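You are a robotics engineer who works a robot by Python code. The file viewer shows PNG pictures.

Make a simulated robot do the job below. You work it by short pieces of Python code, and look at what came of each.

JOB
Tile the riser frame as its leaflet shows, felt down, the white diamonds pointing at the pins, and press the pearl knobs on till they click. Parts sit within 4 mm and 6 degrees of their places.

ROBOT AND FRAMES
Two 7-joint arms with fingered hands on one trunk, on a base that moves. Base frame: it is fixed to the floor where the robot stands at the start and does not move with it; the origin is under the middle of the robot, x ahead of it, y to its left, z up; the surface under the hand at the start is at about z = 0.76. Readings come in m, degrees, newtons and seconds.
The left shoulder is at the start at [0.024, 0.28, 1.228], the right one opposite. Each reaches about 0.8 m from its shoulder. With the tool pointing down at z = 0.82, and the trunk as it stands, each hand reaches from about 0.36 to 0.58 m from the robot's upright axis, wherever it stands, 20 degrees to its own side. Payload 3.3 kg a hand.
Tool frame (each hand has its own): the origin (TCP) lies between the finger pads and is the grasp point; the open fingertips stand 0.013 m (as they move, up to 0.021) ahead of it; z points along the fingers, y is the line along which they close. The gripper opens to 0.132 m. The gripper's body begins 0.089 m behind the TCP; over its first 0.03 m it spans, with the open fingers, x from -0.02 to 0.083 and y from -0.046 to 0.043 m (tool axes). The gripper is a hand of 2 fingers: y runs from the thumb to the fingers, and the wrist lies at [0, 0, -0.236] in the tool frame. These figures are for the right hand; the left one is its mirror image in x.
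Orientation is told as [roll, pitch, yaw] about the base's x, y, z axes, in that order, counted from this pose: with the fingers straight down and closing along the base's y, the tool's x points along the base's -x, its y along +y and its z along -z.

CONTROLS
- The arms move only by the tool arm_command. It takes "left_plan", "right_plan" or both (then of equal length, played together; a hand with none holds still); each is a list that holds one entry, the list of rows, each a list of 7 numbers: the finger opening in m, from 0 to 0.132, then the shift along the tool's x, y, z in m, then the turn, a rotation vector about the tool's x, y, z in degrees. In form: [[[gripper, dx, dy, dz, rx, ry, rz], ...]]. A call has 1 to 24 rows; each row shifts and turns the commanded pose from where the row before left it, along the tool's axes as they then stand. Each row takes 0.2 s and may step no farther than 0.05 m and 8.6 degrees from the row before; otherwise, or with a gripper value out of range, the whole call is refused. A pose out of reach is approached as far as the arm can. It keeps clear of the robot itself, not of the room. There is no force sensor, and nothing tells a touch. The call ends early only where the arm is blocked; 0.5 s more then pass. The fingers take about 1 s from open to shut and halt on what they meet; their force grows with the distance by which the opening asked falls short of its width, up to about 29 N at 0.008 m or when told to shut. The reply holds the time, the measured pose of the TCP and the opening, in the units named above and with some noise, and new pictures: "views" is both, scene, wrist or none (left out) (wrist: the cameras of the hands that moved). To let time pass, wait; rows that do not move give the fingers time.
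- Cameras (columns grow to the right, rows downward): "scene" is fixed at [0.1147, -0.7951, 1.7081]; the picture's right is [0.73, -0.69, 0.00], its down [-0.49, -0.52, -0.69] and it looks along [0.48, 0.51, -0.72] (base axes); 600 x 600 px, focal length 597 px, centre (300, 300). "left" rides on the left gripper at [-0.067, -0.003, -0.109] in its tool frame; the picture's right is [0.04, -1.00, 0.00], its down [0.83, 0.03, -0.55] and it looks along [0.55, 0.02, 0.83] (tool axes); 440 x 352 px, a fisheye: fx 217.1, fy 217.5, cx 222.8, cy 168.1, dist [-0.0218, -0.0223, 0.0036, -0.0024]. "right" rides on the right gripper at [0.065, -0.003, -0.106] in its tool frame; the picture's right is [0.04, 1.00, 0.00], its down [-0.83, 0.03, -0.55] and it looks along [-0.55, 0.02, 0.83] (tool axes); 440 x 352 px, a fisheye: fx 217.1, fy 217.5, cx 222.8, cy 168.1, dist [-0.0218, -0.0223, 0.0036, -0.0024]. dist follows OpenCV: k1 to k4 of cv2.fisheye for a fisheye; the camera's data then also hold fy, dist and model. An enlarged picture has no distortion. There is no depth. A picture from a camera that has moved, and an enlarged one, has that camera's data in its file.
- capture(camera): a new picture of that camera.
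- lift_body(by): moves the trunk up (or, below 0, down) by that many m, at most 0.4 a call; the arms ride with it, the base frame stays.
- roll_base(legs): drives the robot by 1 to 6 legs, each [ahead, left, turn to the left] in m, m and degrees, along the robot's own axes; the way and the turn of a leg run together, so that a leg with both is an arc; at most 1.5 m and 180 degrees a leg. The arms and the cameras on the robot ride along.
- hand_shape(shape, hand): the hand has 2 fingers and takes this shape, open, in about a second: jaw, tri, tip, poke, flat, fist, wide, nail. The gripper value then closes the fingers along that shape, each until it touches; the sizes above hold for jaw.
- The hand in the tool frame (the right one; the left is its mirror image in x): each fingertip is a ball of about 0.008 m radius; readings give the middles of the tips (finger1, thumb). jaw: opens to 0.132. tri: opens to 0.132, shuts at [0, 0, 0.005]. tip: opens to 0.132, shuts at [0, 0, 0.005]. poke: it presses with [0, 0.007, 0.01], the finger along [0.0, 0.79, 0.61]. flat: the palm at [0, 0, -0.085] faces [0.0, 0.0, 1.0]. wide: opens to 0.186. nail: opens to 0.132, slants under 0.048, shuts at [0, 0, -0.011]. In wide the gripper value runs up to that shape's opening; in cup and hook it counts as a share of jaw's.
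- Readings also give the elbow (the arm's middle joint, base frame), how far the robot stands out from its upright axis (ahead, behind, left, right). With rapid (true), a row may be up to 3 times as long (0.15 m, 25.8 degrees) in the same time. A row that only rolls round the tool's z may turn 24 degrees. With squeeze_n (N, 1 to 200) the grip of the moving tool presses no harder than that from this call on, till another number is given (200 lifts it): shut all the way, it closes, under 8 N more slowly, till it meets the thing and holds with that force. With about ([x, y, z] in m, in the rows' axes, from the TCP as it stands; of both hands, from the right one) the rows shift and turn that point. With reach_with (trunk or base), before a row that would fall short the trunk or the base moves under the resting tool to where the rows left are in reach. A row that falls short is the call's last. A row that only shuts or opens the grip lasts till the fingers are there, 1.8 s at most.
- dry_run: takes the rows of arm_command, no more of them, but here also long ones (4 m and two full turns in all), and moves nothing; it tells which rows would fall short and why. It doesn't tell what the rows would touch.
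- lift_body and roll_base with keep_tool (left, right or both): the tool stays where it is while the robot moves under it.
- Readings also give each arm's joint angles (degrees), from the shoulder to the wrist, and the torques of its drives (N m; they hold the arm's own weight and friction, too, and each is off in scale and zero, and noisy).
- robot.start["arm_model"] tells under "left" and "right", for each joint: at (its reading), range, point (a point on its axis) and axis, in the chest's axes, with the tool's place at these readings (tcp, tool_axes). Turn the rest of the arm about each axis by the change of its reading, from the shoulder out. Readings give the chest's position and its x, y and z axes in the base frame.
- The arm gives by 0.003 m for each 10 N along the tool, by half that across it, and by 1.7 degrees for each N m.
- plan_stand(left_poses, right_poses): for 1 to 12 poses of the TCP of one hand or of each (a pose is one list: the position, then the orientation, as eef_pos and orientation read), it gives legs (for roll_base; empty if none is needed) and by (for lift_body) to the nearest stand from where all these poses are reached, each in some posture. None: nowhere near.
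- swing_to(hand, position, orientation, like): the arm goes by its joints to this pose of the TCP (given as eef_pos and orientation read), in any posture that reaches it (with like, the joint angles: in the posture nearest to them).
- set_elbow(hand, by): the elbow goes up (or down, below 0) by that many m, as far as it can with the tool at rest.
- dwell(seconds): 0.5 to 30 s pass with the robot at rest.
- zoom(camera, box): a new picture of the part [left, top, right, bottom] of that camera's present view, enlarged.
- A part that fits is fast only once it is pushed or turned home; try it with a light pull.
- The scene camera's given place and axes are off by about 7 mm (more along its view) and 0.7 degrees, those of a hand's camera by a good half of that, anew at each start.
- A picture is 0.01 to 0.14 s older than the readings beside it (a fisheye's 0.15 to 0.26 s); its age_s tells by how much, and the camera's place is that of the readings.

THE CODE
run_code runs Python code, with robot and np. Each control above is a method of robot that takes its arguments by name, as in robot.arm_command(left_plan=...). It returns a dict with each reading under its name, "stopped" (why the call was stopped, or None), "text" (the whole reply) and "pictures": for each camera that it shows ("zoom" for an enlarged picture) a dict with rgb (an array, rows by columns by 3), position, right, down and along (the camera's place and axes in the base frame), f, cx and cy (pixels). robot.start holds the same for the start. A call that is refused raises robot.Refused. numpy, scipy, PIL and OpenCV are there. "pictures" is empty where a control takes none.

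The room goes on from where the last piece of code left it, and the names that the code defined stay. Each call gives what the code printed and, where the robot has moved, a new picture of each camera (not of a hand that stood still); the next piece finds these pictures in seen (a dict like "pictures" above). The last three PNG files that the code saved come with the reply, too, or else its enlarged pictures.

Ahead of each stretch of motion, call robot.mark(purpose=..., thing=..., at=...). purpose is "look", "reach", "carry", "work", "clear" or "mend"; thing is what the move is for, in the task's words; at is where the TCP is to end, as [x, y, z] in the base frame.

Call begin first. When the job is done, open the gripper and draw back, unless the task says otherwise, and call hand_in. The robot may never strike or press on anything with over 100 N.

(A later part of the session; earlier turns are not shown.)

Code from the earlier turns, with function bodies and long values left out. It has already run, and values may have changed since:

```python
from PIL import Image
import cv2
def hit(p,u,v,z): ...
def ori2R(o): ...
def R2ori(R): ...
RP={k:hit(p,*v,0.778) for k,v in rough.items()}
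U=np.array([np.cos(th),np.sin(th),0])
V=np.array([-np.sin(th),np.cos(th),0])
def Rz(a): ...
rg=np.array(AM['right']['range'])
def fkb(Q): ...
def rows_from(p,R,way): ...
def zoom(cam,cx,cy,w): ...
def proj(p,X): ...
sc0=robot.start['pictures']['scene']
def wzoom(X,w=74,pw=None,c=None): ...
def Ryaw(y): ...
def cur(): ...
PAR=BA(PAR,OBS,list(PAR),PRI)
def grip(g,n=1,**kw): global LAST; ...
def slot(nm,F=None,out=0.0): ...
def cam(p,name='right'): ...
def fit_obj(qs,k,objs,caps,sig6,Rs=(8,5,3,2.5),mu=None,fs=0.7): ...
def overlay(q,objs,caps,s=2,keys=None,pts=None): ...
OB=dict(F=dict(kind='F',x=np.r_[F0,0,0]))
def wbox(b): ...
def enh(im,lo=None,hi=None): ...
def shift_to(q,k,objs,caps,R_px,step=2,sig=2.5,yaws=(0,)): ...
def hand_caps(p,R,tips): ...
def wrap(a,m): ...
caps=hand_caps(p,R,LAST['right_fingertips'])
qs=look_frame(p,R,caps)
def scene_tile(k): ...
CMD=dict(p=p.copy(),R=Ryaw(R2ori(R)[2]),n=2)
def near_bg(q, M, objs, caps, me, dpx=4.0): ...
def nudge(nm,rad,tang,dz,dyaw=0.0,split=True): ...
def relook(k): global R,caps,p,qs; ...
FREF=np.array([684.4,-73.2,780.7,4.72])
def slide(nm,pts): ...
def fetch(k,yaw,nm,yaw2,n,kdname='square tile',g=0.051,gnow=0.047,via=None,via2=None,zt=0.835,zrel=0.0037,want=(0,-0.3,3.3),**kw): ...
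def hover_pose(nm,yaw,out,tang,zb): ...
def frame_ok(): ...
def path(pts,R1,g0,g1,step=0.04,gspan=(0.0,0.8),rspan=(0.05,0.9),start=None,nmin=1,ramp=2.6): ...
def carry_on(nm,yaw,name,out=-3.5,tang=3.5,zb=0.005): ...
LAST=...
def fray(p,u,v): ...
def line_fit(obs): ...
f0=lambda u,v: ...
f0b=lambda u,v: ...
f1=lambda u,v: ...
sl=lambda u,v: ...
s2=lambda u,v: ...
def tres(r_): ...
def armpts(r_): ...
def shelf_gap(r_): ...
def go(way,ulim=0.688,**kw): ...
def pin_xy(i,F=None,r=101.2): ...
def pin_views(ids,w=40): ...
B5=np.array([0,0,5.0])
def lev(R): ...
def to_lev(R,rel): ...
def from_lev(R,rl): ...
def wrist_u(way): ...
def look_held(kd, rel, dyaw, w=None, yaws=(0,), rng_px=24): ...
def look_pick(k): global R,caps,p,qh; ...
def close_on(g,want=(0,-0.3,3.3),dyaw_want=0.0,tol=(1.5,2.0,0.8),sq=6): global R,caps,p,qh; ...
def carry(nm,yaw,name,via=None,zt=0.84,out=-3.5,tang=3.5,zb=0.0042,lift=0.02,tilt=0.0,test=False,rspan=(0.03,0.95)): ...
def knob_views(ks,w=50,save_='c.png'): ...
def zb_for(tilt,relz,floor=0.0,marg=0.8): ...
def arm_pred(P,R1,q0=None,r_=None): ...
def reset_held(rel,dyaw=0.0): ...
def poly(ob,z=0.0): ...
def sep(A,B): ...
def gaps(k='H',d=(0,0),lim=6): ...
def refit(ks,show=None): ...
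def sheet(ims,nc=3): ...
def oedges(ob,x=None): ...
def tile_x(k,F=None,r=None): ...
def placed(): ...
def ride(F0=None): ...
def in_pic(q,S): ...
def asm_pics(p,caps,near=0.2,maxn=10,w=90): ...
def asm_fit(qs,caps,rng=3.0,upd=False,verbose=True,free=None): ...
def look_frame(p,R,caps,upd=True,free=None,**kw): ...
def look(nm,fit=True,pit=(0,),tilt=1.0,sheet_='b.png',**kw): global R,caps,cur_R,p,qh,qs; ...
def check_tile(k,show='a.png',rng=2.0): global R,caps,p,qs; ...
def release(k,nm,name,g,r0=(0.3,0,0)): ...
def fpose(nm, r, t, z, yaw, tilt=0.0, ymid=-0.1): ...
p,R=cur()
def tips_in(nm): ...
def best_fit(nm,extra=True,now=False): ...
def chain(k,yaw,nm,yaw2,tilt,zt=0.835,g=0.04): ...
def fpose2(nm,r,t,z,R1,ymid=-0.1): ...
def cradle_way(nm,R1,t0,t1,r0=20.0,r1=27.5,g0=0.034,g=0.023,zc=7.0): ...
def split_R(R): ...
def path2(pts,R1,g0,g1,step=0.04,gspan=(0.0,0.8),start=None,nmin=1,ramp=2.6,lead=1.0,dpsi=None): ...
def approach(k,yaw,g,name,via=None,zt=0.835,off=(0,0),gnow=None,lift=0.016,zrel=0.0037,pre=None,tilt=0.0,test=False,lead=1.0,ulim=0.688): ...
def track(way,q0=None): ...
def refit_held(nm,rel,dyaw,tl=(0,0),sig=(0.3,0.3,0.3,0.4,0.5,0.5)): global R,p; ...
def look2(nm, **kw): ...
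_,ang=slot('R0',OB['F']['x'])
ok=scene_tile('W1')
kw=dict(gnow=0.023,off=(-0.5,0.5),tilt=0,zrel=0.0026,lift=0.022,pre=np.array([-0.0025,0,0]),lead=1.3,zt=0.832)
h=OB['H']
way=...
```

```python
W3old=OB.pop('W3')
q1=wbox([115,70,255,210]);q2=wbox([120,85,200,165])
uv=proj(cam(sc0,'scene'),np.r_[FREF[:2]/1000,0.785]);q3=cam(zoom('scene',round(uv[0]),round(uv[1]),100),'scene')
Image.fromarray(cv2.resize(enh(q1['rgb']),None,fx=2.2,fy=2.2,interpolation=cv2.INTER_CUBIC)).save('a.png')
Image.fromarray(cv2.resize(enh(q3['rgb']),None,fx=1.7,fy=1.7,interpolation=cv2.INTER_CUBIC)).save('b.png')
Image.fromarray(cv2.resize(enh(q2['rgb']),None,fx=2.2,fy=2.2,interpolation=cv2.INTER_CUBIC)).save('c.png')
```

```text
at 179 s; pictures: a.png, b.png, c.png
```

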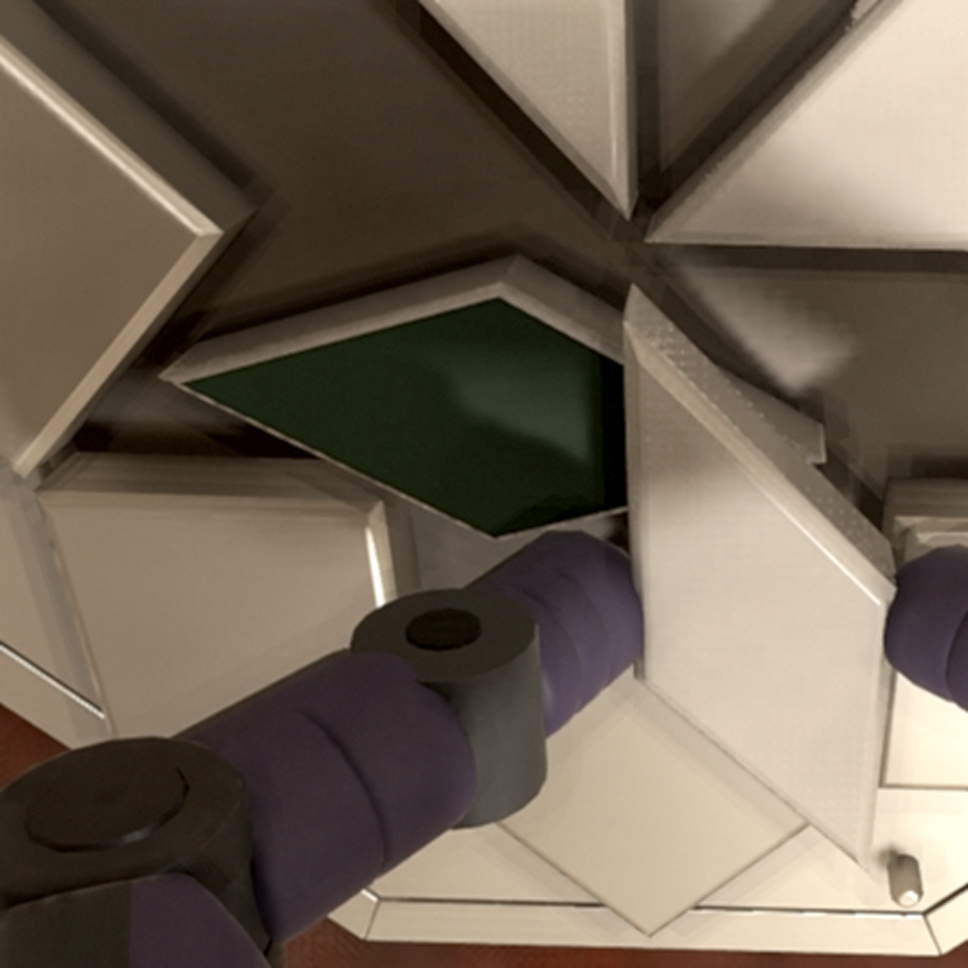

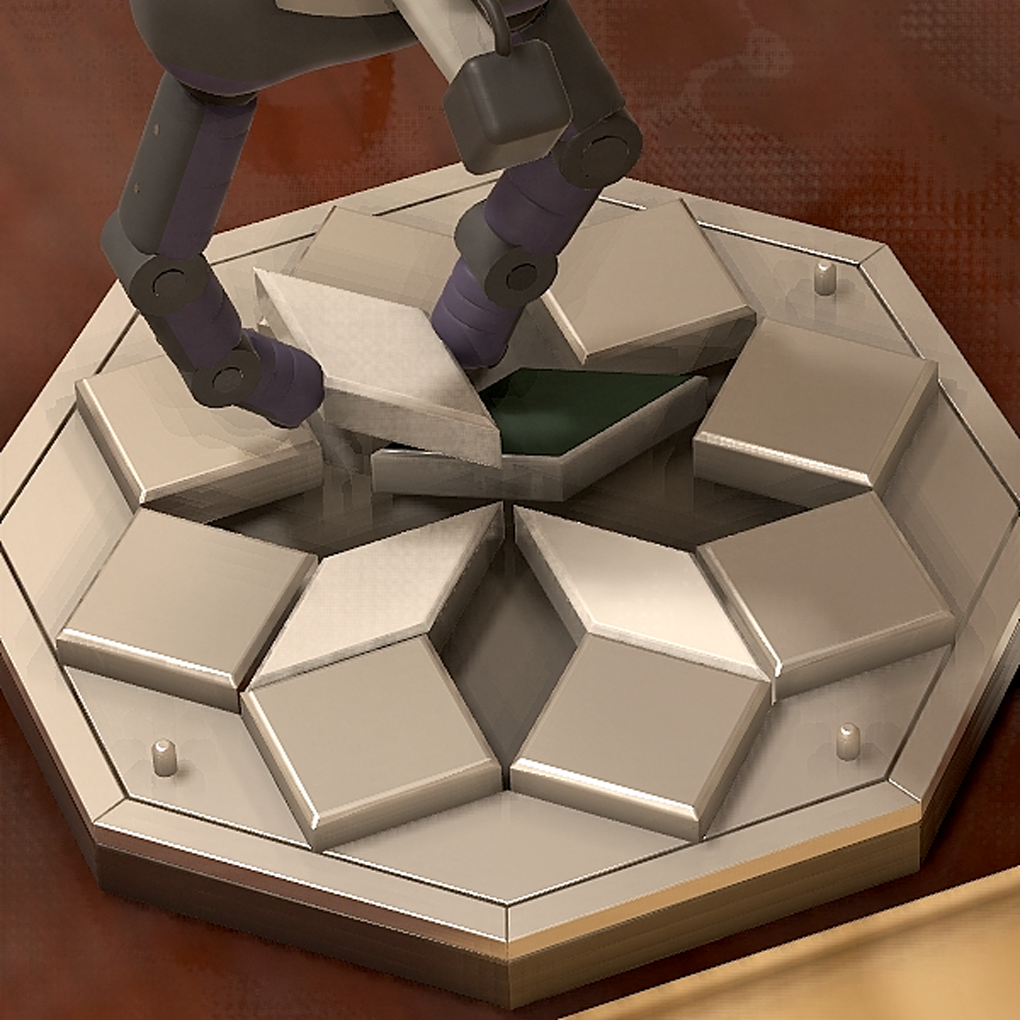

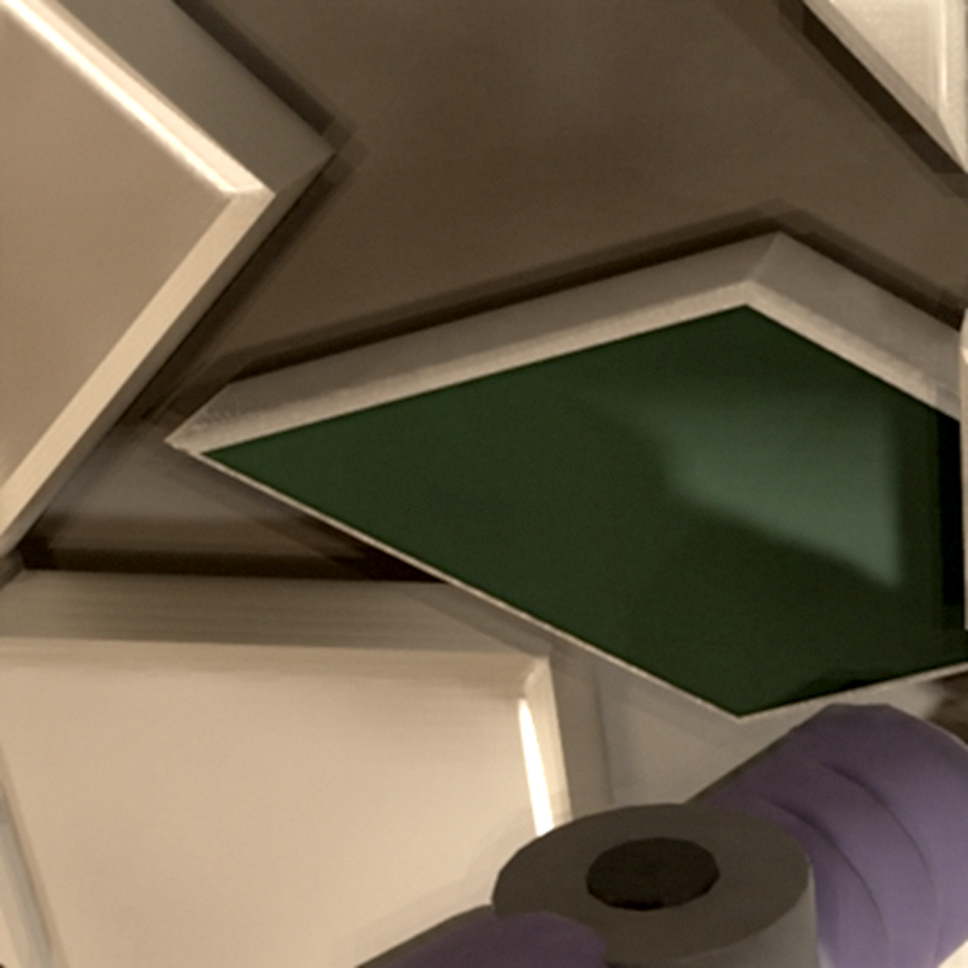

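```python
PAR['dU']=np.array([40.75,11.29,0.01,0.01])
F=OB['F']['x'];zt_=(F[2]+8.2)/1000
c4=np.array([hit(q1,u/2.2,v/2.2,zt_)*1000 for u,v in [(160,377),(501,292),(824,462),(497,540)]]);print(c4.round(1),np.linalg.norm(c4-np.roll(c4,1,0),axis=1))
d=c4[2]-c4[0];OB['U']=dict(kind='U',x=np.r_[c4.mean(0),np.degrees(np.arctan2(d[1],d[0])),0,0],ek='D')
fit_obj([q1,q2],'U',OB,caps,[2,2,0.3,2,0.3,0.3],Rs=(4,3,2));u_=OB['U'];print(u_['x'].round(2),u_['n'],u_['med'],(u_['x'][:3]-F[:3]).round(2),gaps('U',lim=12))
Image.fromarray(overlay(q1,OB,caps,2.2)).save('a.png')
def pdist(P,X):
    a=P;d=np.roll(P,-1,0)-P;t=np.clip(((X-a)*d).sum(1)/(d*d).sum(1),0,1);return np.linalg.norm(X-a-t[:,None]*d,axis=1).min()
for sg in (1,-1):
    yw=wrap(u_['x'][3]+22.5*sg,180);L=Ryaw(yw)
    for s_ in (1,-1):
        X=u_['x'][:2]+(L@[0,s_*25.5,0])[:2];print('yaw',round(yw,1),'finger' if s_>0 else 'thumb',sorted([(round(pdist(poly(OB[k]),X)-8,1),k) for k in placed()])[:3])
# top view sketch
im=np.full((900,900,3),255,np.uint8);tp=lambda X:(int(450+(X[0]-F[0])*4),int(450-(X[1]-F[1])*4))
for k in placed()+['U']:
    cv2.polylines(im,[np.array([tp(X) for X in poly(OB[k])])],True,(0,120,0) if k=='U' else (0,0,0),2);cv2.putText(im,k,tp(OB[k]['x']),0,0.6,(0,0,0),1)
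for sg,col in ((1,(255,0,0)),(-1,(0,0,255))):
    L=Ryaw(wrap(u_['x'][3]+22.5*sg,180))
    for s_ in (1,-1): cv2.circle(im,tp(u_['x'][:2]+(L@[0,s_*25.5,0])[:2]),32,col,2)
Image.fromarray(im).save('b.png')
```

```text
[[741.2 -75.4 788.9]
 [701.1 -73.8 788.9]
 [672.7 -45.5 788.9]
 [712.9 -46.4 788.9]] [40.5231 40.1869 40.0882 40.2411]
[706.84 -60.3  788.49 156.13  -0.14  -0.17] 75 0.3256890456942516 [20.43 13.94  7.8 ] {'S6': 8.88, 'S7': 2.32, 'S5': 4.06, 'W4': 11.22, 'H': -21.44}
yaw -1.4 finger [(np.float64(-2.7), 'S4'), (np.float64(14.1), 'S7'), (np.float64(30.8), 'S6')]
yaw -1.4 thumb [(np.float64(6.2), 'W2'), (np.float64(13.0), 'S5'), (np.float64(16.3), 'W4')]
yaw -46.4 finger [(np.float64(-5.3), 'S7'), (np.float64(12.4), 'S4'), (np.float64(32.6), 'S5')]
yaw -46.4 thumb [(np.float64(-6.1), 'W2'), (np.float64(-2.9), 'W4'), (np.float64(30.7), 'S8')]
at 179 s; pictures: a.png, b.png
```

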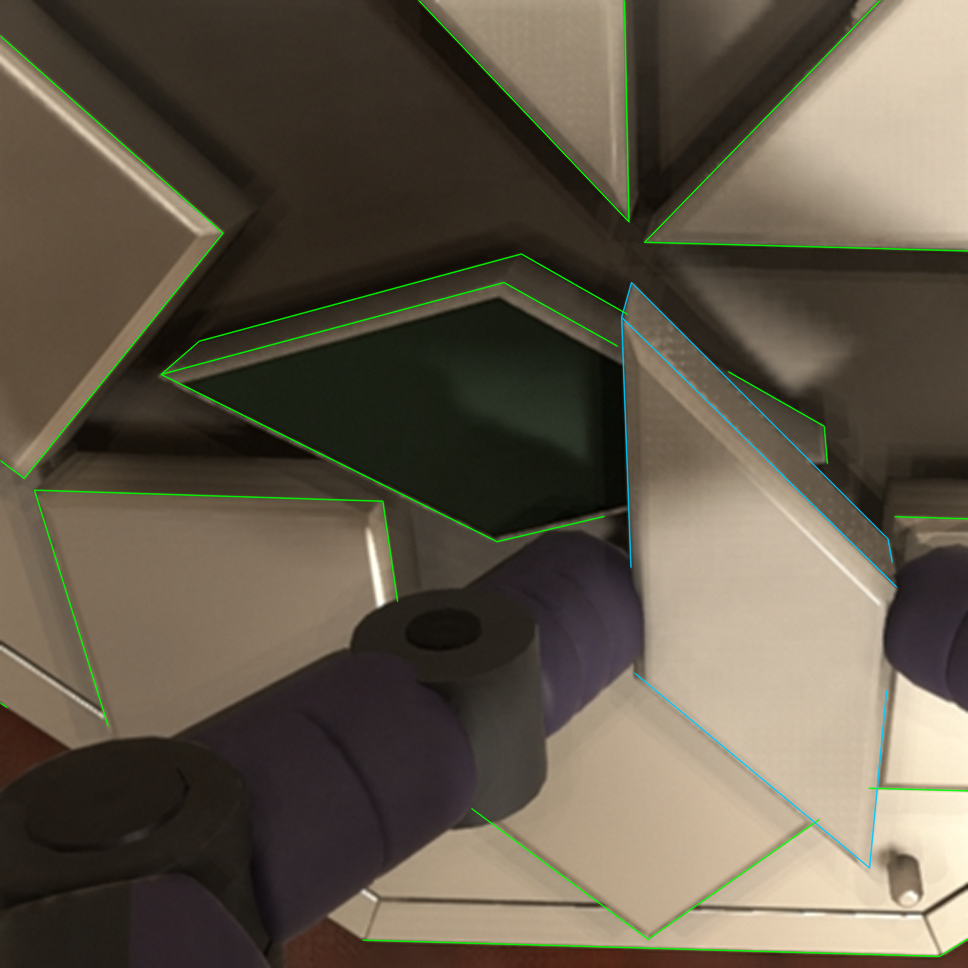

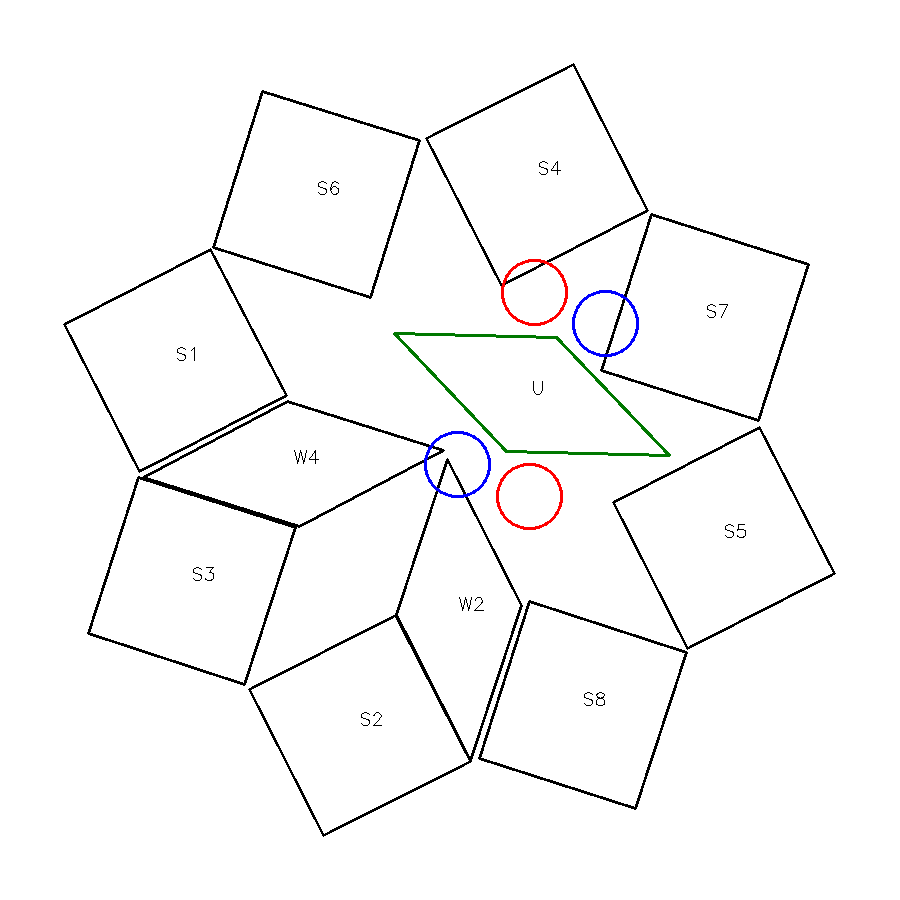

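```python
U3=np.r_[U[:2],0];V3=np.r_[V[:2],0]
def uvP(u,v,z): return U3*u+V3*v+[0,0,z]
print({k:(round(RP[k]@U3,3),round(RP[k]@V3,3)) for k in ['K1','K2','K3','K4','D1','D2','D3','D4','W1']})
for (u,v) in [(0.645,-0.265),(0.605,-0.225)]:
  for yt in (-45,-30,-60):
    q0=[48,128,-135,104,0,10,60]
    a=arm_pred(uvP(u,v,0.782),ori2R([0,-35,yt-19.5]),q0)
    b=arm_pred(uvP(u,v,0.80),ori2R([0,55,yt-19.5+180]),np.r_[a[0][:6],a[0][6]-180])
    print(u,v,yt,a,b[0],b[2])
p0,Ra=CMD['p'],CMD['R'];g=0.03
for yt in (-45,-30):
    y_=yt-19.5;A_=ori2R([0,-35,y_]);B_=ori2R([0,55,y_+180])
    way=[(g,p0+[0,0,.03],Ra),(g,uvP(.63,-.25,.82),ori2R([0,-7,y_])),(g,uvP(.63,-.25,.78),A_),(g,uvP(.63,-.25,.83),A_),(g,uvP(.645,-.265,.83),A_@Rz(-90)),(g,uvP(.645,-.265,.83),A_@Rz(-179)),(g,uvP(.645,-.265,.80),B_),(g,uvP(.605,-.225,.778),B_)]
    print(yt,robot.dry_run(right_plan=[rows_from(p0,Ra,way)])['text'].split('\n')[0])
```

```text
{'K1': (np.float64(0.745), np.float64(-0.091)), 'K2': (np.float64(0.617), np.float64(-0.144)), 'K3': (np.float64(0.521), np.float64(-0.237)), 'K4': (np.float64(0.787), np.float64(-0.308)), 'D1': (np.float64(0.756), np.float64(-0.154)), 'D2': (np.float64(0.724), np.float64(-0.274)), 'D3': (np.float64(0.741), np.float64(-0.376)), 'D4': (np.float64(0.582), np.float64(-0.368)), 'W1': (np.float64(0.604), np.float64(-0.011))}
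0.645 -0.265 -45 (array([  49.6,  117. , -144.5,  117.5,   -4.5,  -44.2,  103.2]), array([174., 116., 115., 107.]), np.float64(0.0)) [  48.1   80.6 -147.   118.3  -66.8  -63.1    8.2] 0.01
0.645 -0.265 -30 (array([  75.5,  147. , -147. ,  117. ,   -3.3,  -40.9,   52.4]), array([189., 163., 186., 227.]), np.float64(2.16)) [  81.   147.  -147.   123.     2.9  -64.8 -135.1] 33.38
0.645 -0.265 -60 (array([  40.9,  112. , -129.1,  114.8,  -25.2,  -36. ,  132.5]), array([151.,  85.,  85.,  88.]), np.float64(0.0)) [  43.3   90.2 -126.5  114.4  -69.4  -46.5   -0.7] 0.0
0.605 -0.225 -45 (array([  47. ,  112. , -140.8,  128. ,  -10.4,  -56.2,  112.8]), array([209., 140., 124.,  91.]), np.float64(0.0)) [  47.7   65.8 -147.   123.9  -84.   -55.5   36.6] 7.37
0.605 -0.225 -30 (array([  76.7,  147. , -147. ,  127.9,   -7.4,  -52.6,   55.5]), array([214., 181., 199., 226.]), np.float64(9.15)) [ 103.3  147.  -147.   132.   -84.   -93.5  -63.8] 16.9
0.605 -0.225 -60 (array([  41.5,  108.2, -123.8,  125.3,  -38.8,  -45.1,  147.2]), array([185., 113., 100.,  77.]), np.float64(0.0)) [  54.4   77.5 -137.   123.   -84.   -42.1   25.6] 0.0
-45 right hand would fall short: row 8 (row 8: joint 3, 5 at its end (1 is at the shoulder); short by 0.011 m and 0.0 degrees; another posture of the arm reaches the last pose; with reach_with the robot looks for a place from which the rows are in reach)
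-30 right hand would fall short: row 7, 8 (row 7: joint 5 at its end (1 is at the shoulder); short by 0.004 m and 4.0 degrees; another posture of the arm reaches the last pose; with reach_with the robot looks for a place from which the rows are in reach)
at 179 s; pictures: scene
```

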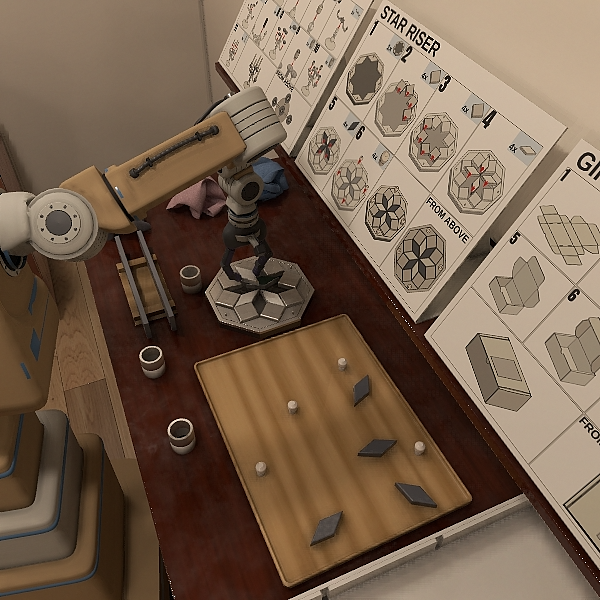

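```python
def ik_many(POS,Z,Q,it=60):
    # position and tool axis only, pushed away from the joint limits; chest frame
    Q=Q.copy();lo=rg[:,0];hi=rg[:,1];p0,R_,_,_=fkb(Q);z0=R_[:,:,2]
    for k in range(it):
        p_,R_,ax,pt=fkb(Q);z=R_[:,:,2];s=min(1,(k+1)/30);zt=z0+(Z-z0)*s;zt/=np.linalg.norm(zt,axis=1)[:,None]
        e=np.c_[p0+(POS-p0)*s-p_,0.3*(zt-z)]
        J=np.concatenate([np.cross(ax,p_[:,None]-pt),0.3*np.cross(ax,z[:,None])],2).transpose(0,2,1)
        a=np.exp(-(Q-lo)/7);b=np.exp(-(hi-Q)/7);w=2e-3 if k<it-8 else 5e-4
        H=J.transpose(0,2,1)@J+np.eye(7)*(4e-4+w*8*(a+b))[:,None,:];g_=np.einsum('nij,ni->nj',J,e)+w*(a-b)*(0.5 if k<it-8 else 0)
        dq=np.linalg.solve(H,g_[...,None])[...,0];dq*=np.minimum(1,0.2/(np.abs(dq).max(1,keepdims=True)+1e-9));Q=np.clip(Q+np.degrees(dq),lo,hi)
    p_,R_,ax,pt=fkb(Q);return Q,np.linalg.norm(np.c_[POS-p_,0.3*(Z-R_[:,:,2])],axis=1),np.minimum(Q-lo,hi-Q)[:,:6].min(1)
Cx=np.array(LAST['chest axes']).T;c0=np.array(LAST['chest position'])
spots=[(0.68,-0.04),(0.63,-0.04),(0.56,-0.06),(0.68,-0.12),(0.67,-0.22),(0.62,-0.25),(0.58,-0.29),(0.66,-0.33)];dirs=np.arange(90,330,15)
for tl in (50,):
    print('wrist toward (table yaw):',dirs)
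    for (u,v) in spots:
        P=np.tile(Cx.T@(uvP(u,v,0.785)-c0),(len(dirs),1));Z=np.array([Cx.T@ori2R([0,tl,d-19.5])[:,2] for d in dirs])
        Q,err,mg=ik_many(P,Z,np.tile([25,115,-100,120,-10,-10,40.],(len(dirs),1)))
        gp=[shelf_gap({**LAST,'right_joint angles':list(q)}).min() for q in Q]
        print((u,v),' '.join('%3d'%m if e<0.003 and g_>5 else '  s' if e<0.003 else '  .' for m,e,g_ in zip(mg,err,gp)))
```

```text
wrist toward (table yaw): [ 90 105 120 135 150 165 180 195 210 225 240 255 270 285 300 315]
(0.68, -0.04)   .   0   0   .   .   .   .   .   .   .   .   .   0   7  19   .
(0.63, -0.04)   .   .   0   .   .  10   6   .   .   .   .   .   .   0   5   .
(0.56, -0.06)   .   2   0   .   .   1   1   .   .   .   .   .   .   .   0   3
(0.68, -0.12)   .   0   0   .   .   .   .   .   .   .   .   .  10  13   .   .
(0.67, -0.22)  11  15  17  25  23   .   .   .   .   .   3   8   .   .   .   .
(0.62, -0.25)  20  19  17  16   .   .   .   .   .   .   4   6   .   .   .   .
(0.58, -0.29)  29  27  22  13   .   .   .   .   .   .   5   3   .   .   .   .
(0.66, -0.33)  39  44  37  34  32   0   .   .   4   5   .   .   .   .   .   .
at 179 s; pictures: none, as the robot has not moved
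```

```python
def carry_to(T,R1,zt=0.835,lift=0.016,g=0.0,via=None,interp=None,end=3):
    p,R=CMD['p'],CMD['R'];s0=p+[0,0,lift];d=T-p;d[2]=0;u=d/np.linalg.norm(d)
    mid=[np.r_[(p+u*0.025)[:2],max(zt-0.008,s0[2]+0.004)],np.r_[(p+d/2)[:2] if via is None else via,zt],np.r_[(T-u*0.025)[:2],max(zt-0.012,T[2]+0.022)]]
    way=[(g,p+[0,0,lift*0.4],R),(g,s0,R)]+(interp or path)(mid+[T+[0,0,0.015]],R1,g,g,start=(s0,R),step=0.045)
    return way+[(g,T+[0,0,0.007],R1),(g,T+[0,0,0.002],R1)]+[(g,T,R1)]*end
R1=Ryaw(36.0);Pk=uvP(0.60,-0.045,0.7794);T=Pk-R1@OB['H']['T'][0]/1000
way=carry_to(T,R1,lift=0.012,end=2);print(len(way),T,wrist_u(way).max())
robot.mark(purpose='mend',thing='white diamond 4: back onto the tray, to free the hand for the overturned one',at=[float(v) for v in T])
if go(way,far=True):
    p,R,caps,qh=look_held('D',OB['H']['rel'],23.1,yaws=(0,),rng_px=8);Image.fromarray(overlay(qh,OB,caps,2)).save('a.png')
```

```text
14 [ 0.5501 -0.2448  0.7825] 0.6556123522752348
t 182.0 stop None meas-cmd mm [-0.8 -0.5  0.3] deg [0.15 0.01 0.16] w 0.0257 tips [[-0.0007, 0.0218, 0.0054], [-0.0005, -0.019, 0.0043]] q [16.1, 117.3, -92.8, 125.2, -11.9, -8.1, 21.6]
   torque left over [-0.3  0.1 -0.2 -0.3 -0.  -0.2] shelf gap mm [109.  68.  85.  91.]
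held [ 549.74 -243.34  780.46   59.13   -0.24   -0.02] sd [0.14 0.11 0.35 0.13 0.35 0.42] 45 0.14 in hand [-1.56  1.31  2.34] 22.97
at 182 s; pictures: scene, right, a.png
```

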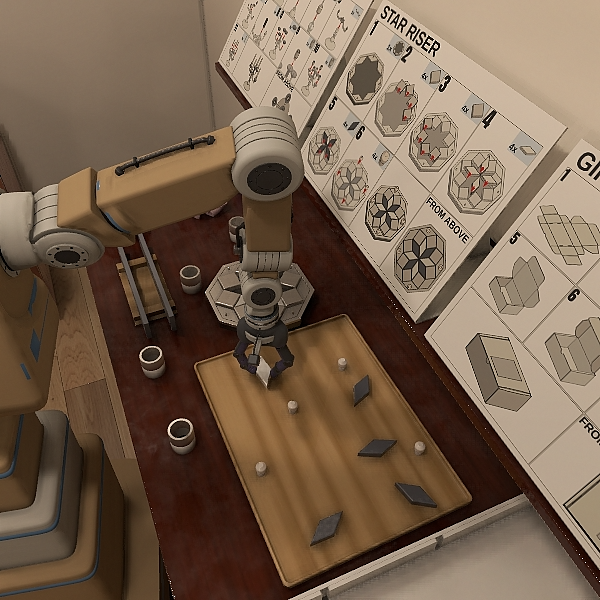

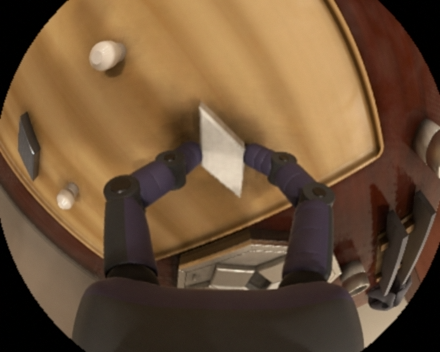

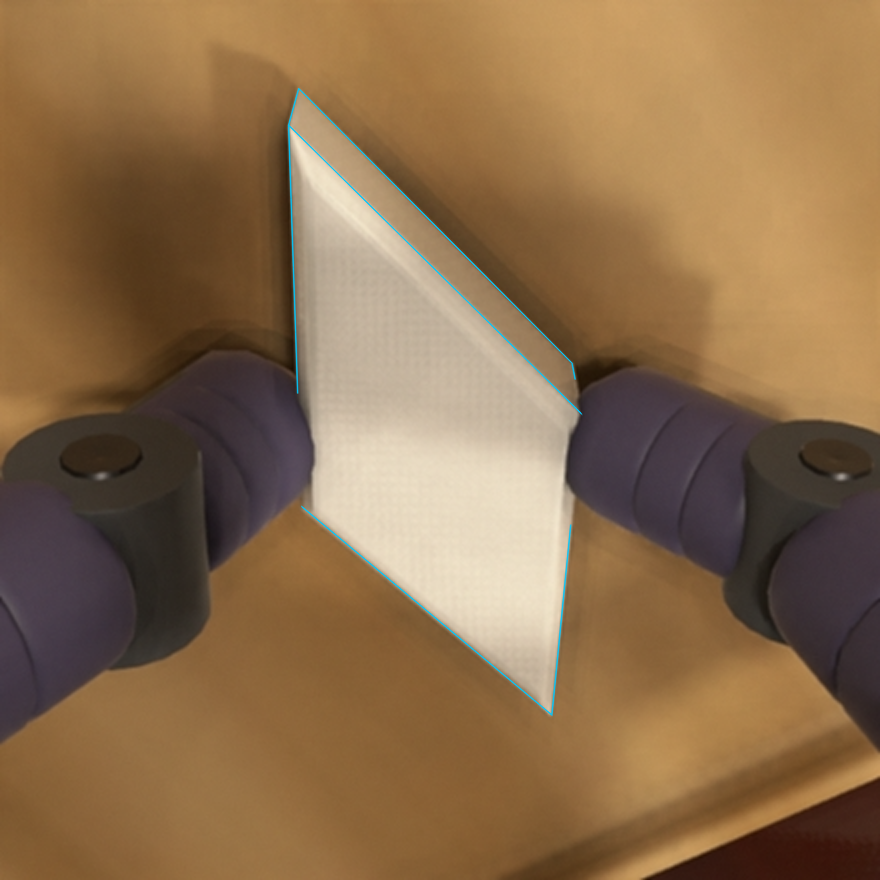

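```python
robot.mark(purpose='clear',thing='white diamond 4 on the tray',at=[float(p[0]),float(p[1]),float(p[2]+0.02)])
grip(0.038)
p,R,caps,qh=look_held('D',[-1.5,1.3,3.8],23.0,yaws=(0,),rng_px=14);Image.fromarray(overlay(qh,OB,caps,1.5)).save('b.png')
h=OB.pop('H');xw=h['x'][:3]-p*1000+CMD['p']*1000;print(xw,h['x'])
RP['W1']=np.r_[(xw[:2]+h['x'][:2])/2000,0.779];PAR['W1']=np.r_[RP['W1'][:2]*1000,h['x'][3]]
UREL=np.r_[Rz(-OB['F']['x'][3])@(OB['U']['x'][:3]-OB['F']['x'][:3]),OB['U']['x'][3]-OB['F']['x'][3]]
def u_from_frame(F): return np.r_[F[:3]+Rz(F[3])@UREL[:3],F[3]+UREL[3],0,0]
xu=u_from_frame(np.array(FREF));yu=wrap(xu[3]+22.5,180);R1=ori2R([0,-8,yu])
T=(np.r_[xu[:2],FREF[2]+22]+Ryaw(yu)@[0,-1.85,0]-R1@B5)/1000
way=carry_to(T,R1,g=0.038,interp=path2,lift=0.018,zt=0.832);way=[(0.038 if i<4 else 0.034,w[1],w[2]) for i,w in enumerate(way)];print(len(way),wrist_u(way).round(3));track(way)
robot.mark(purpose='mend',thing='the overturned white diamond 3',at=[float(v) for v in T])
def look_U(show='a.png'):
    global p,R,caps,qs,qh,UREL
    p,R=cur();caps=hand_caps(p,R,LAST['right_fingertips']);OB['U']['x']=u_from_frame(OB['F']['x']);qs=look_frame(p,R,caps);F=OB['F']['x'];OB['U']['x']=u_from_frame(F)
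    qh=cam(wzoom(OB['U']['x'][:3]/1000-[0,0,0.003],140));shift_to(qh,'U',OB,caps,URNG,yaws=UYAW)
    fit_obj([qh],'U',OB,caps,[2,2,0.2,2,0.3,0.3],Rs=(6,4,3));u_=OB['U']
    UREL=np.r_[Rz(-F[3])@(u_['x'][:3]-F[:3]),u_['x'][3]-F[3]];rel=to_lev(R,R.T@(u_['x'][:3]-p*1000))
    print('U',UREL.round(2),u_['n'],round(u_['med'],2),'from the balls\' middle',(rel-B5).round(2),'dyaw',round(wrap(u_['x'][3]-R2ori(R)[2],180),2),gaps('U',lim=12))
    for t in LAST['right_fingertips']:
        X=(p+R@t)*1000;print('  ball z %.1f'%(X[2]-F[2]),sorted([(round(float(pdist(poly(OB[k]),X[:2])),1),k) for k in placed()+['U']])[:3])
    Image.fromarray(overlay(qh,OB,caps,2.2)).save(show)
URNG=6;UYAW=(0,)
if frame_ok() and go(way,far=True): look_U()
```

```text
grip t 182.9 None w 0.0384 [[-0.0003, 0.028, 0.0048], [0.0003, -0.0276, 0.0054]]
held [ 549.63 -243.38  778.21   58.93   -0.44   -0.15] sd [0.13 0.1  0.32 0.13 0.36 0.42] 54 0.22 in hand [-1.31  1.37  4.79] 22.76
[ 549.9996 -243.1202  777.8147] [ 549.6336 -243.3752  778.211    58.9346   -0.442    -0.1533]
15 [0.6   0.6   0.6   0.605 0.614 0.624 0.634 0.644 0.65  0.653 0.653 0.653 0.653 0.653 0.653]
least shelf gaps [46. 14. 32. 39.] at rows [ 9 11 12  9] end [ 14.3  81.6 -20.3  97.8 -80.6 -16.6  67.7] [51. 14. 32. 39.]
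frame in scene moved [ 0.06  0.14 -0.    0.02]
t 186.0 stop None meas-cmd mm [0.1 2.2 0.4] deg [-0.04  0.12 -0.13] w 0.0359 tips [[-0.0003, 0.0254, 0.0049], [0.0005, -0.0262, 0.0042]] q [16.9, 83.8, -24.1, 99.9, -79.4, -14.9, 69.7]
   torque left over [-0.4  1.1  0.4  0.   0.  -0. ] shelf gap mm [53. 20. 37. 40.]
frame [684.81 -73.15 781.35   4.61  -0.03  -0.09] sd [0.09 0.09 0.05 0.07 0.06 0.06] 557 0.23 10
   S1[ 0.74 -0.4  -0.01] S3[ 0.71 -0.65  0.01] S2[ 0.61 -0.62 -0.28] S6[0.73 0.45 0.2 ] S4[ 0.1  -0.25 -0.16] S7[ 0.23  0.43 -0.05] S8[0.3  0.55 0.08] S5[-0.05  0.2  -0.14] W4[0.59 0.12 0.39] W2[ 1.1  -1.23 -0.29]
U [ 21.46  12.42   7.77 151.54] 53 0.26 from the balls' middle [-0.36 -0.09 13.97] dyaw -22.37 {'S6': 8.93, 'S4': 11.89, 'S7': 2.27, 'S5': 3.95, 'W4': 11.33}
  ball z 21.9 [(4.4, 'S4'), (11.1, 'U'), (22.2, 'S7')]
  ball z 22.5 [(11.7, 'U'), (13.2, 'W2'), (21.8, 'S5')]
at 186 s; pictures: scene, right, b.png, a.png
```

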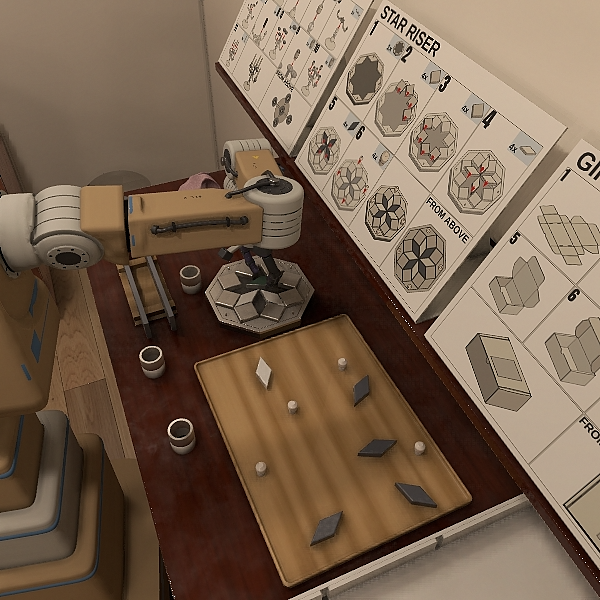

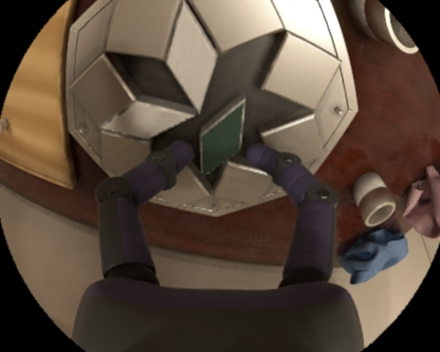

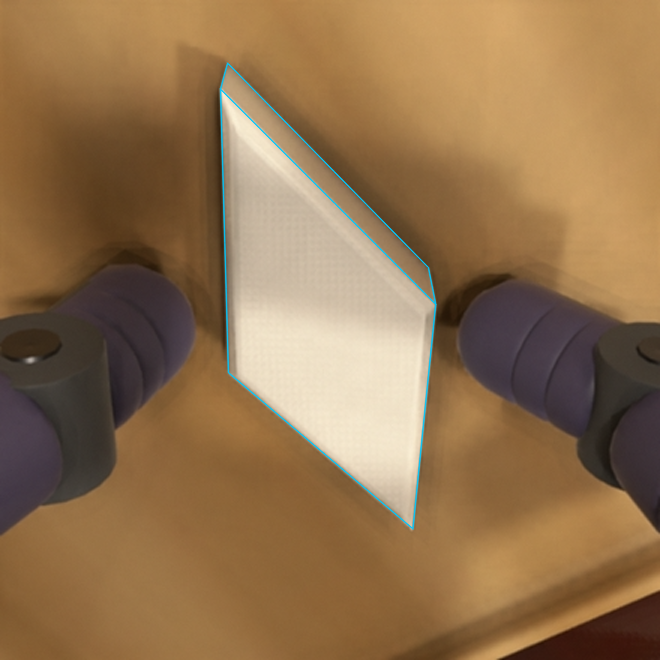

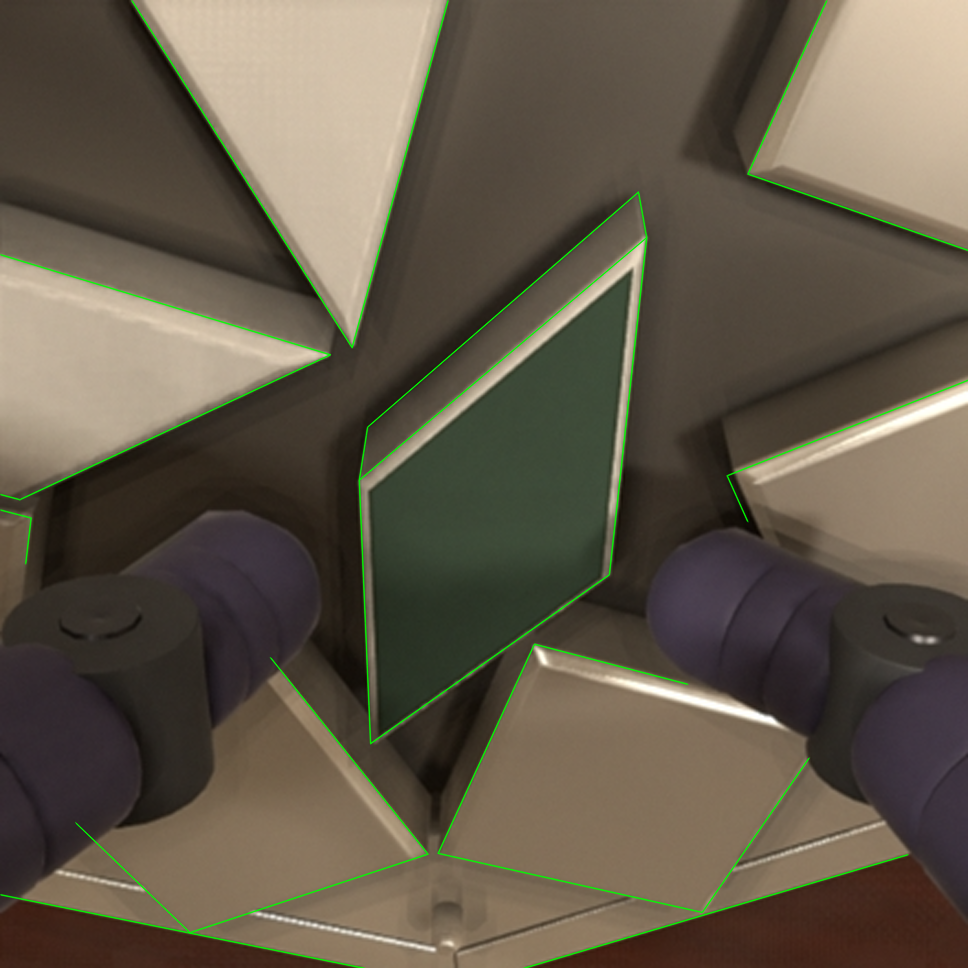

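```python
L=lev(R);z0=(p+R@B5/1000)[2]*1000-OB['F']['x'][2]
def rel_way(pts,g): return [(g,p+L@np.array([x,y,z0-z])/1000,R) for x,y,z in pts]
way=rel_way([(-0.8,-2.9,20.5),(-1.0,-2.9,16.5),(-1.0,-3.0,13.5),(-1.0,-5.5,13.3),(-1.0,-8.2,13.3),(-1.0,-10.4,13.3),(-1.0,-10.4,13.3),(-1.0,-10.4,13.3)],0.034)
robot.mark(purpose='mend',thing='the overturned white diamond 3: make room for the fingers',at=[float(v) for v in way[-1][1]])
UREL[:2]+=(Rz(-OB['F']['x'][3])@L@[0,-5.5,0])[:2];URNG=26;UYAW=(-2,0,2,4,6)
if go(way): look_U()
```

```text
t 188.1 stop None meas-cmd mm [ 0.9 -0.9  1.4] deg [ 0.04  0.   -0.03] w 0.0341 tips [[0.0004, 0.0252, 0.0061], [0.0005, -0.0262, 0.0042]] q [12.1, 87.4, -25.6, 100.4, -72.5, -12.8, 68.9]
   torque left over [ 0.2  0.8 -0.3 -0.1 -0.3 -0.1] shelf gap mm [53. 17. 35. 42.]
frame [685.67 -73.54 782.33   4.66  -0.03  -0.14] sd [0.08 0.09 0.06 0.07 0.06 0.05] 520 0.3 10
   S1[ 0.72 -0.33  0.05] S3[ 0.7  -0.69 -0.  ] S2[ 0.67 -0.61 -0.27] S6[0.73 0.55 0.22] S4[ 0.14 -0.23 -0.12] S7[ 0.09  0.47 -0.  ] S8[0.39 0.59 0.08] S5[-0.04  0.13 -0.09] W4[0.69 0.17 0.4 ] W2[ 1.11 -1.36 -0.38]
U [ 20.4    7.04   7.75 153.09] 47 0.23 from the balls' middle [1.17 6.71 5.75] dyaw -20.83 {'S7': 6.23, 'S5': 0.08, 'W4': 6.99, 'W2': 7.97}
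  ball z 12.4 [(4.1, 'U'), (15.6, 'S4'), (18.0, 'S7')]
  ball z 14.2 [(8.4, 'W2'), (13.8, 'S8'), (18.5, 'U')]
at 188 s; pictures: scene, right, a.png
```

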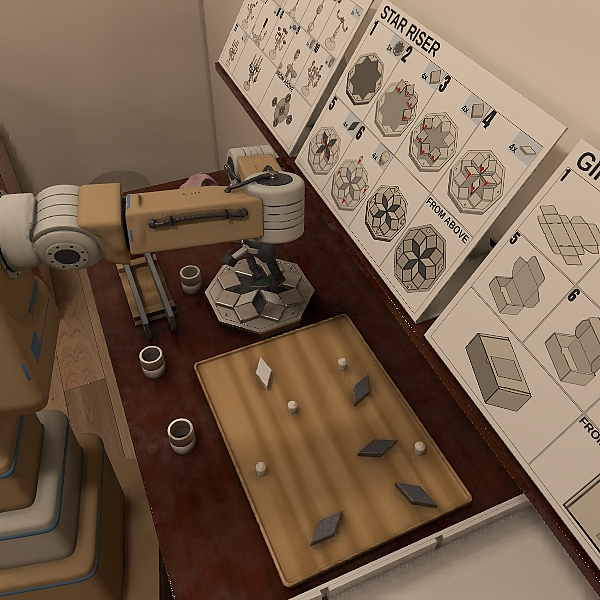

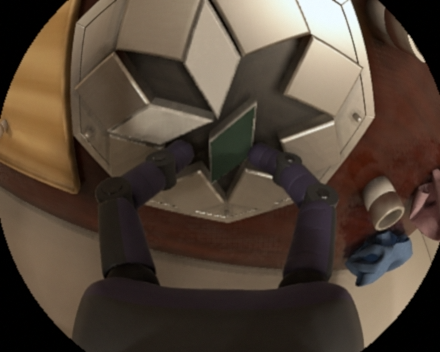

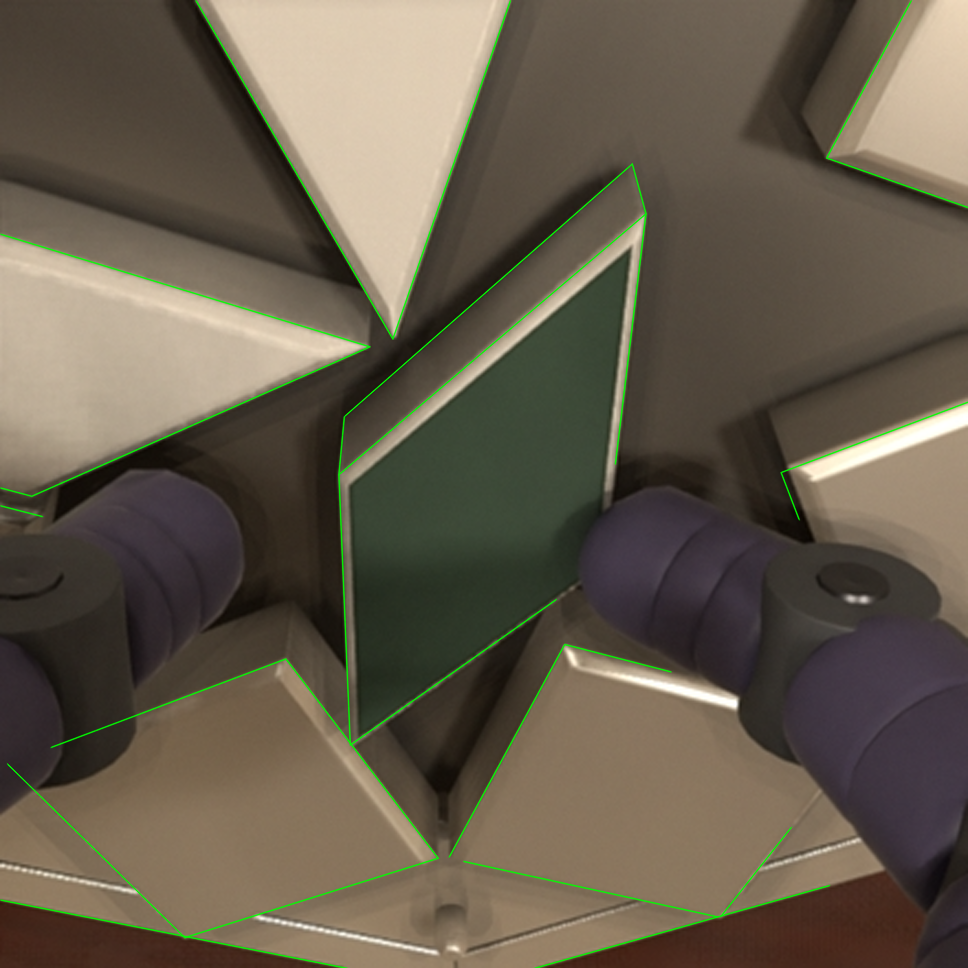

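```python
L=lev(R);z0=(p+R@B5/1000)[2]*1000-OB['F']['x'][2];R1=Rz(1.6)@R;Bc=p+R@B5/1000
pts=[(0.034,0.3,3.0,13.5),(0.0303,0.8,5.6,13.0),(0.0303,0.9,6.3,11.0),(0.0303,0.9,6.3,8.2),(0.0303,0.9,6.3,5.8),(0.0303,0.9,6.3,5.8),(0.0303,0.9,6.3,5.8)]
way=[(g,Bc+L@np.array([x,y,z0-z])/1000-R1@B5/1000,R1) for g,x,y,z in pts]
robot.mark(purpose='mend',thing='the overturned white diamond 3: grip it',at=[float(v) for v in way[-1][1]])
URNG=10;UYAW=(-1.5,0,1.5)
if go(way): look_U()
```

```text
t 189.5 stop None meas-cmd mm [ 0.3 -0.2 -0.7] deg [ 0.11  0.15 -0.23] w 0.0305 tips [[-0.0009, 0.0228, 0.0049], [-0.0005, -0.0241, 0.0046]] q [13.5, 84.4, -25.4, 98.9, -74.2, -14.8, 66.5]
   torque left over [-0.7  0.1 -0.1  0.3  0.   0.2] shelf gap mm [59. 15. 33. 40.]
frame [684.76 -73.72 780.39   4.6    0.02  -0.1 ] sd [0.08 0.09 0.05 0.07 0.06 0.05] 460 0.24 10
   S1[ 0.74 -0.4  -0.04] S3[ 0.7  -0.72 -0.02] S2[ 0.59 -0.66 -0.31] S6[0.73 0.56 0.17] S4[ 0.14 -0.23 -0.15] S7[ 0.13  0.49 -0.02] S8[0.43 0.66 0.03] S5[-0.06  0.01 -0.09] W4[0.64 0.11 0.33] W2[ 1.1  -1.28 -0.2 ]
U [ 19.86   6.1    7.72 156.36] 47 0.23 from the balls' middle [ 1.27 -1.34 -1.87] dyaw -19.02 {'S7': 7.01, 'S5': 0.95, 'W4': 5.34, 'W2': 6.52}
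  ball z 6.1 [(9.6, 'U'), (11.6, 'S4'), (19.2, 'S7')]
  ball z 6.3 [(8.4, 'U'), (13.8, 'W2'), (19.6, 'S5')]
at 190 s; pictures: scene, right, a.png
```

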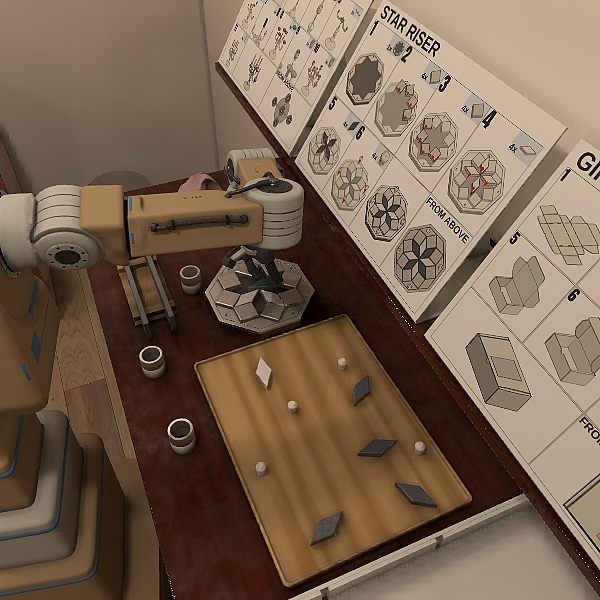

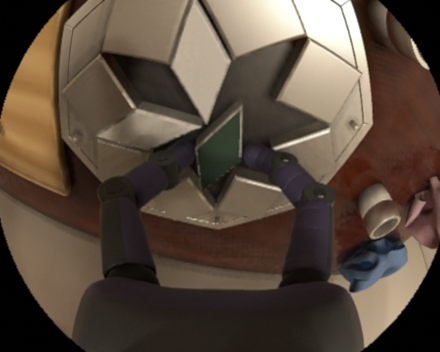

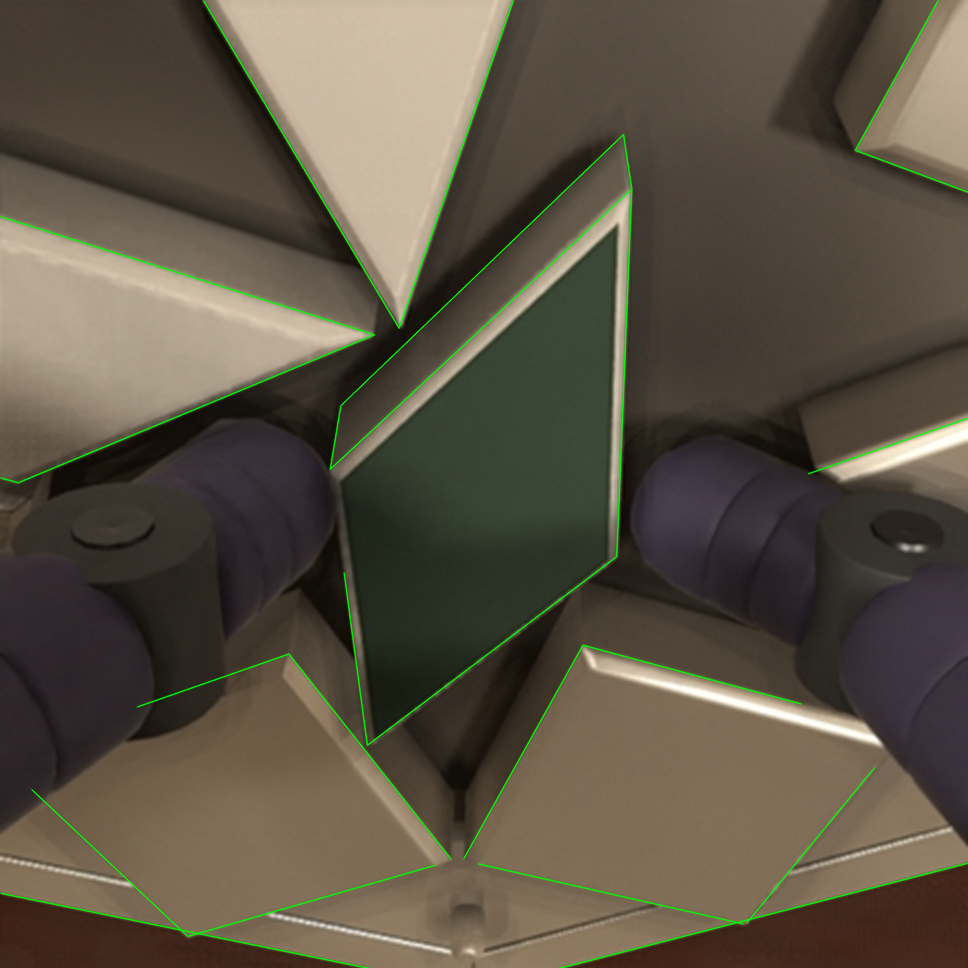

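```python
L=lev(R);R1=Rz(3.2)@R;Bc=p+R@B5/1000
if go([(0.0303,Bc+L@np.array([0.7,-0.7,0.0])/1000-R1@B5/1000,R1)]):
    grip(0.0,squeeze_n=6);look_U()
```

```text
t 190.2 stop None meas-cmd mm [0.6 1.5 0.6] deg [ 0.    0.1  -0.01] w 0.0303 tips [[0.0003, 0.0223, 0.0045], [-0.0005, -0.0241, 0.0046]] q [12.8, 85.2, -25.7, 99.4, -72.7, -14.3, 63.4]
   torque left over [-0.8 -0.3 -0.5  0.1  0.   0.5] shelf gap mm [59. 16. 34. 41.]
grip t 191.0 None w 0.0248 [[0.0001, 0.0195, 0.0053], [0.0002, -0.0205, 0.0055]]
frame [685.55 -74.63 781.47   4.71  -0.04  -0.12] sd [0.08 0.09 0.05 0.07 0.06 0.05] 484 0.21 10
   S1[ 0.74 -0.42 -0.05] S3[ 0.75 -0.7   0.02] S2[ 0.61 -0.72 -0.29] S6[0.78 0.54 0.19] S4[ 0.07 -0.25 -0.18] S7[0.13 0.5  0.05] S8[0.3  0.85 0.1 ] S5[-0.06 -0.02 -0.07] W4[0.66 0.08 0.37] W2[ 1.06 -1.27 -0.22]
U [ 19.72   6.47   7.74 156.39] 42 0.23 from the balls' middle [ 0.5  -0.92 -2.51] dyaw -22.4 {'S7': 6.84, 'S5': 1.38, 'W4': 5.47, 'W2': 6.62}
  ball z 4.9 [(6.0, 'U'), (13.2, 'S4'), (21.1, 'S7')]
  ball z 4.8 [(5.2, 'U'), (15.1, 'W2'), (19.9, 'S5')]
at 191 s; pictures: scene, right, a.png
```

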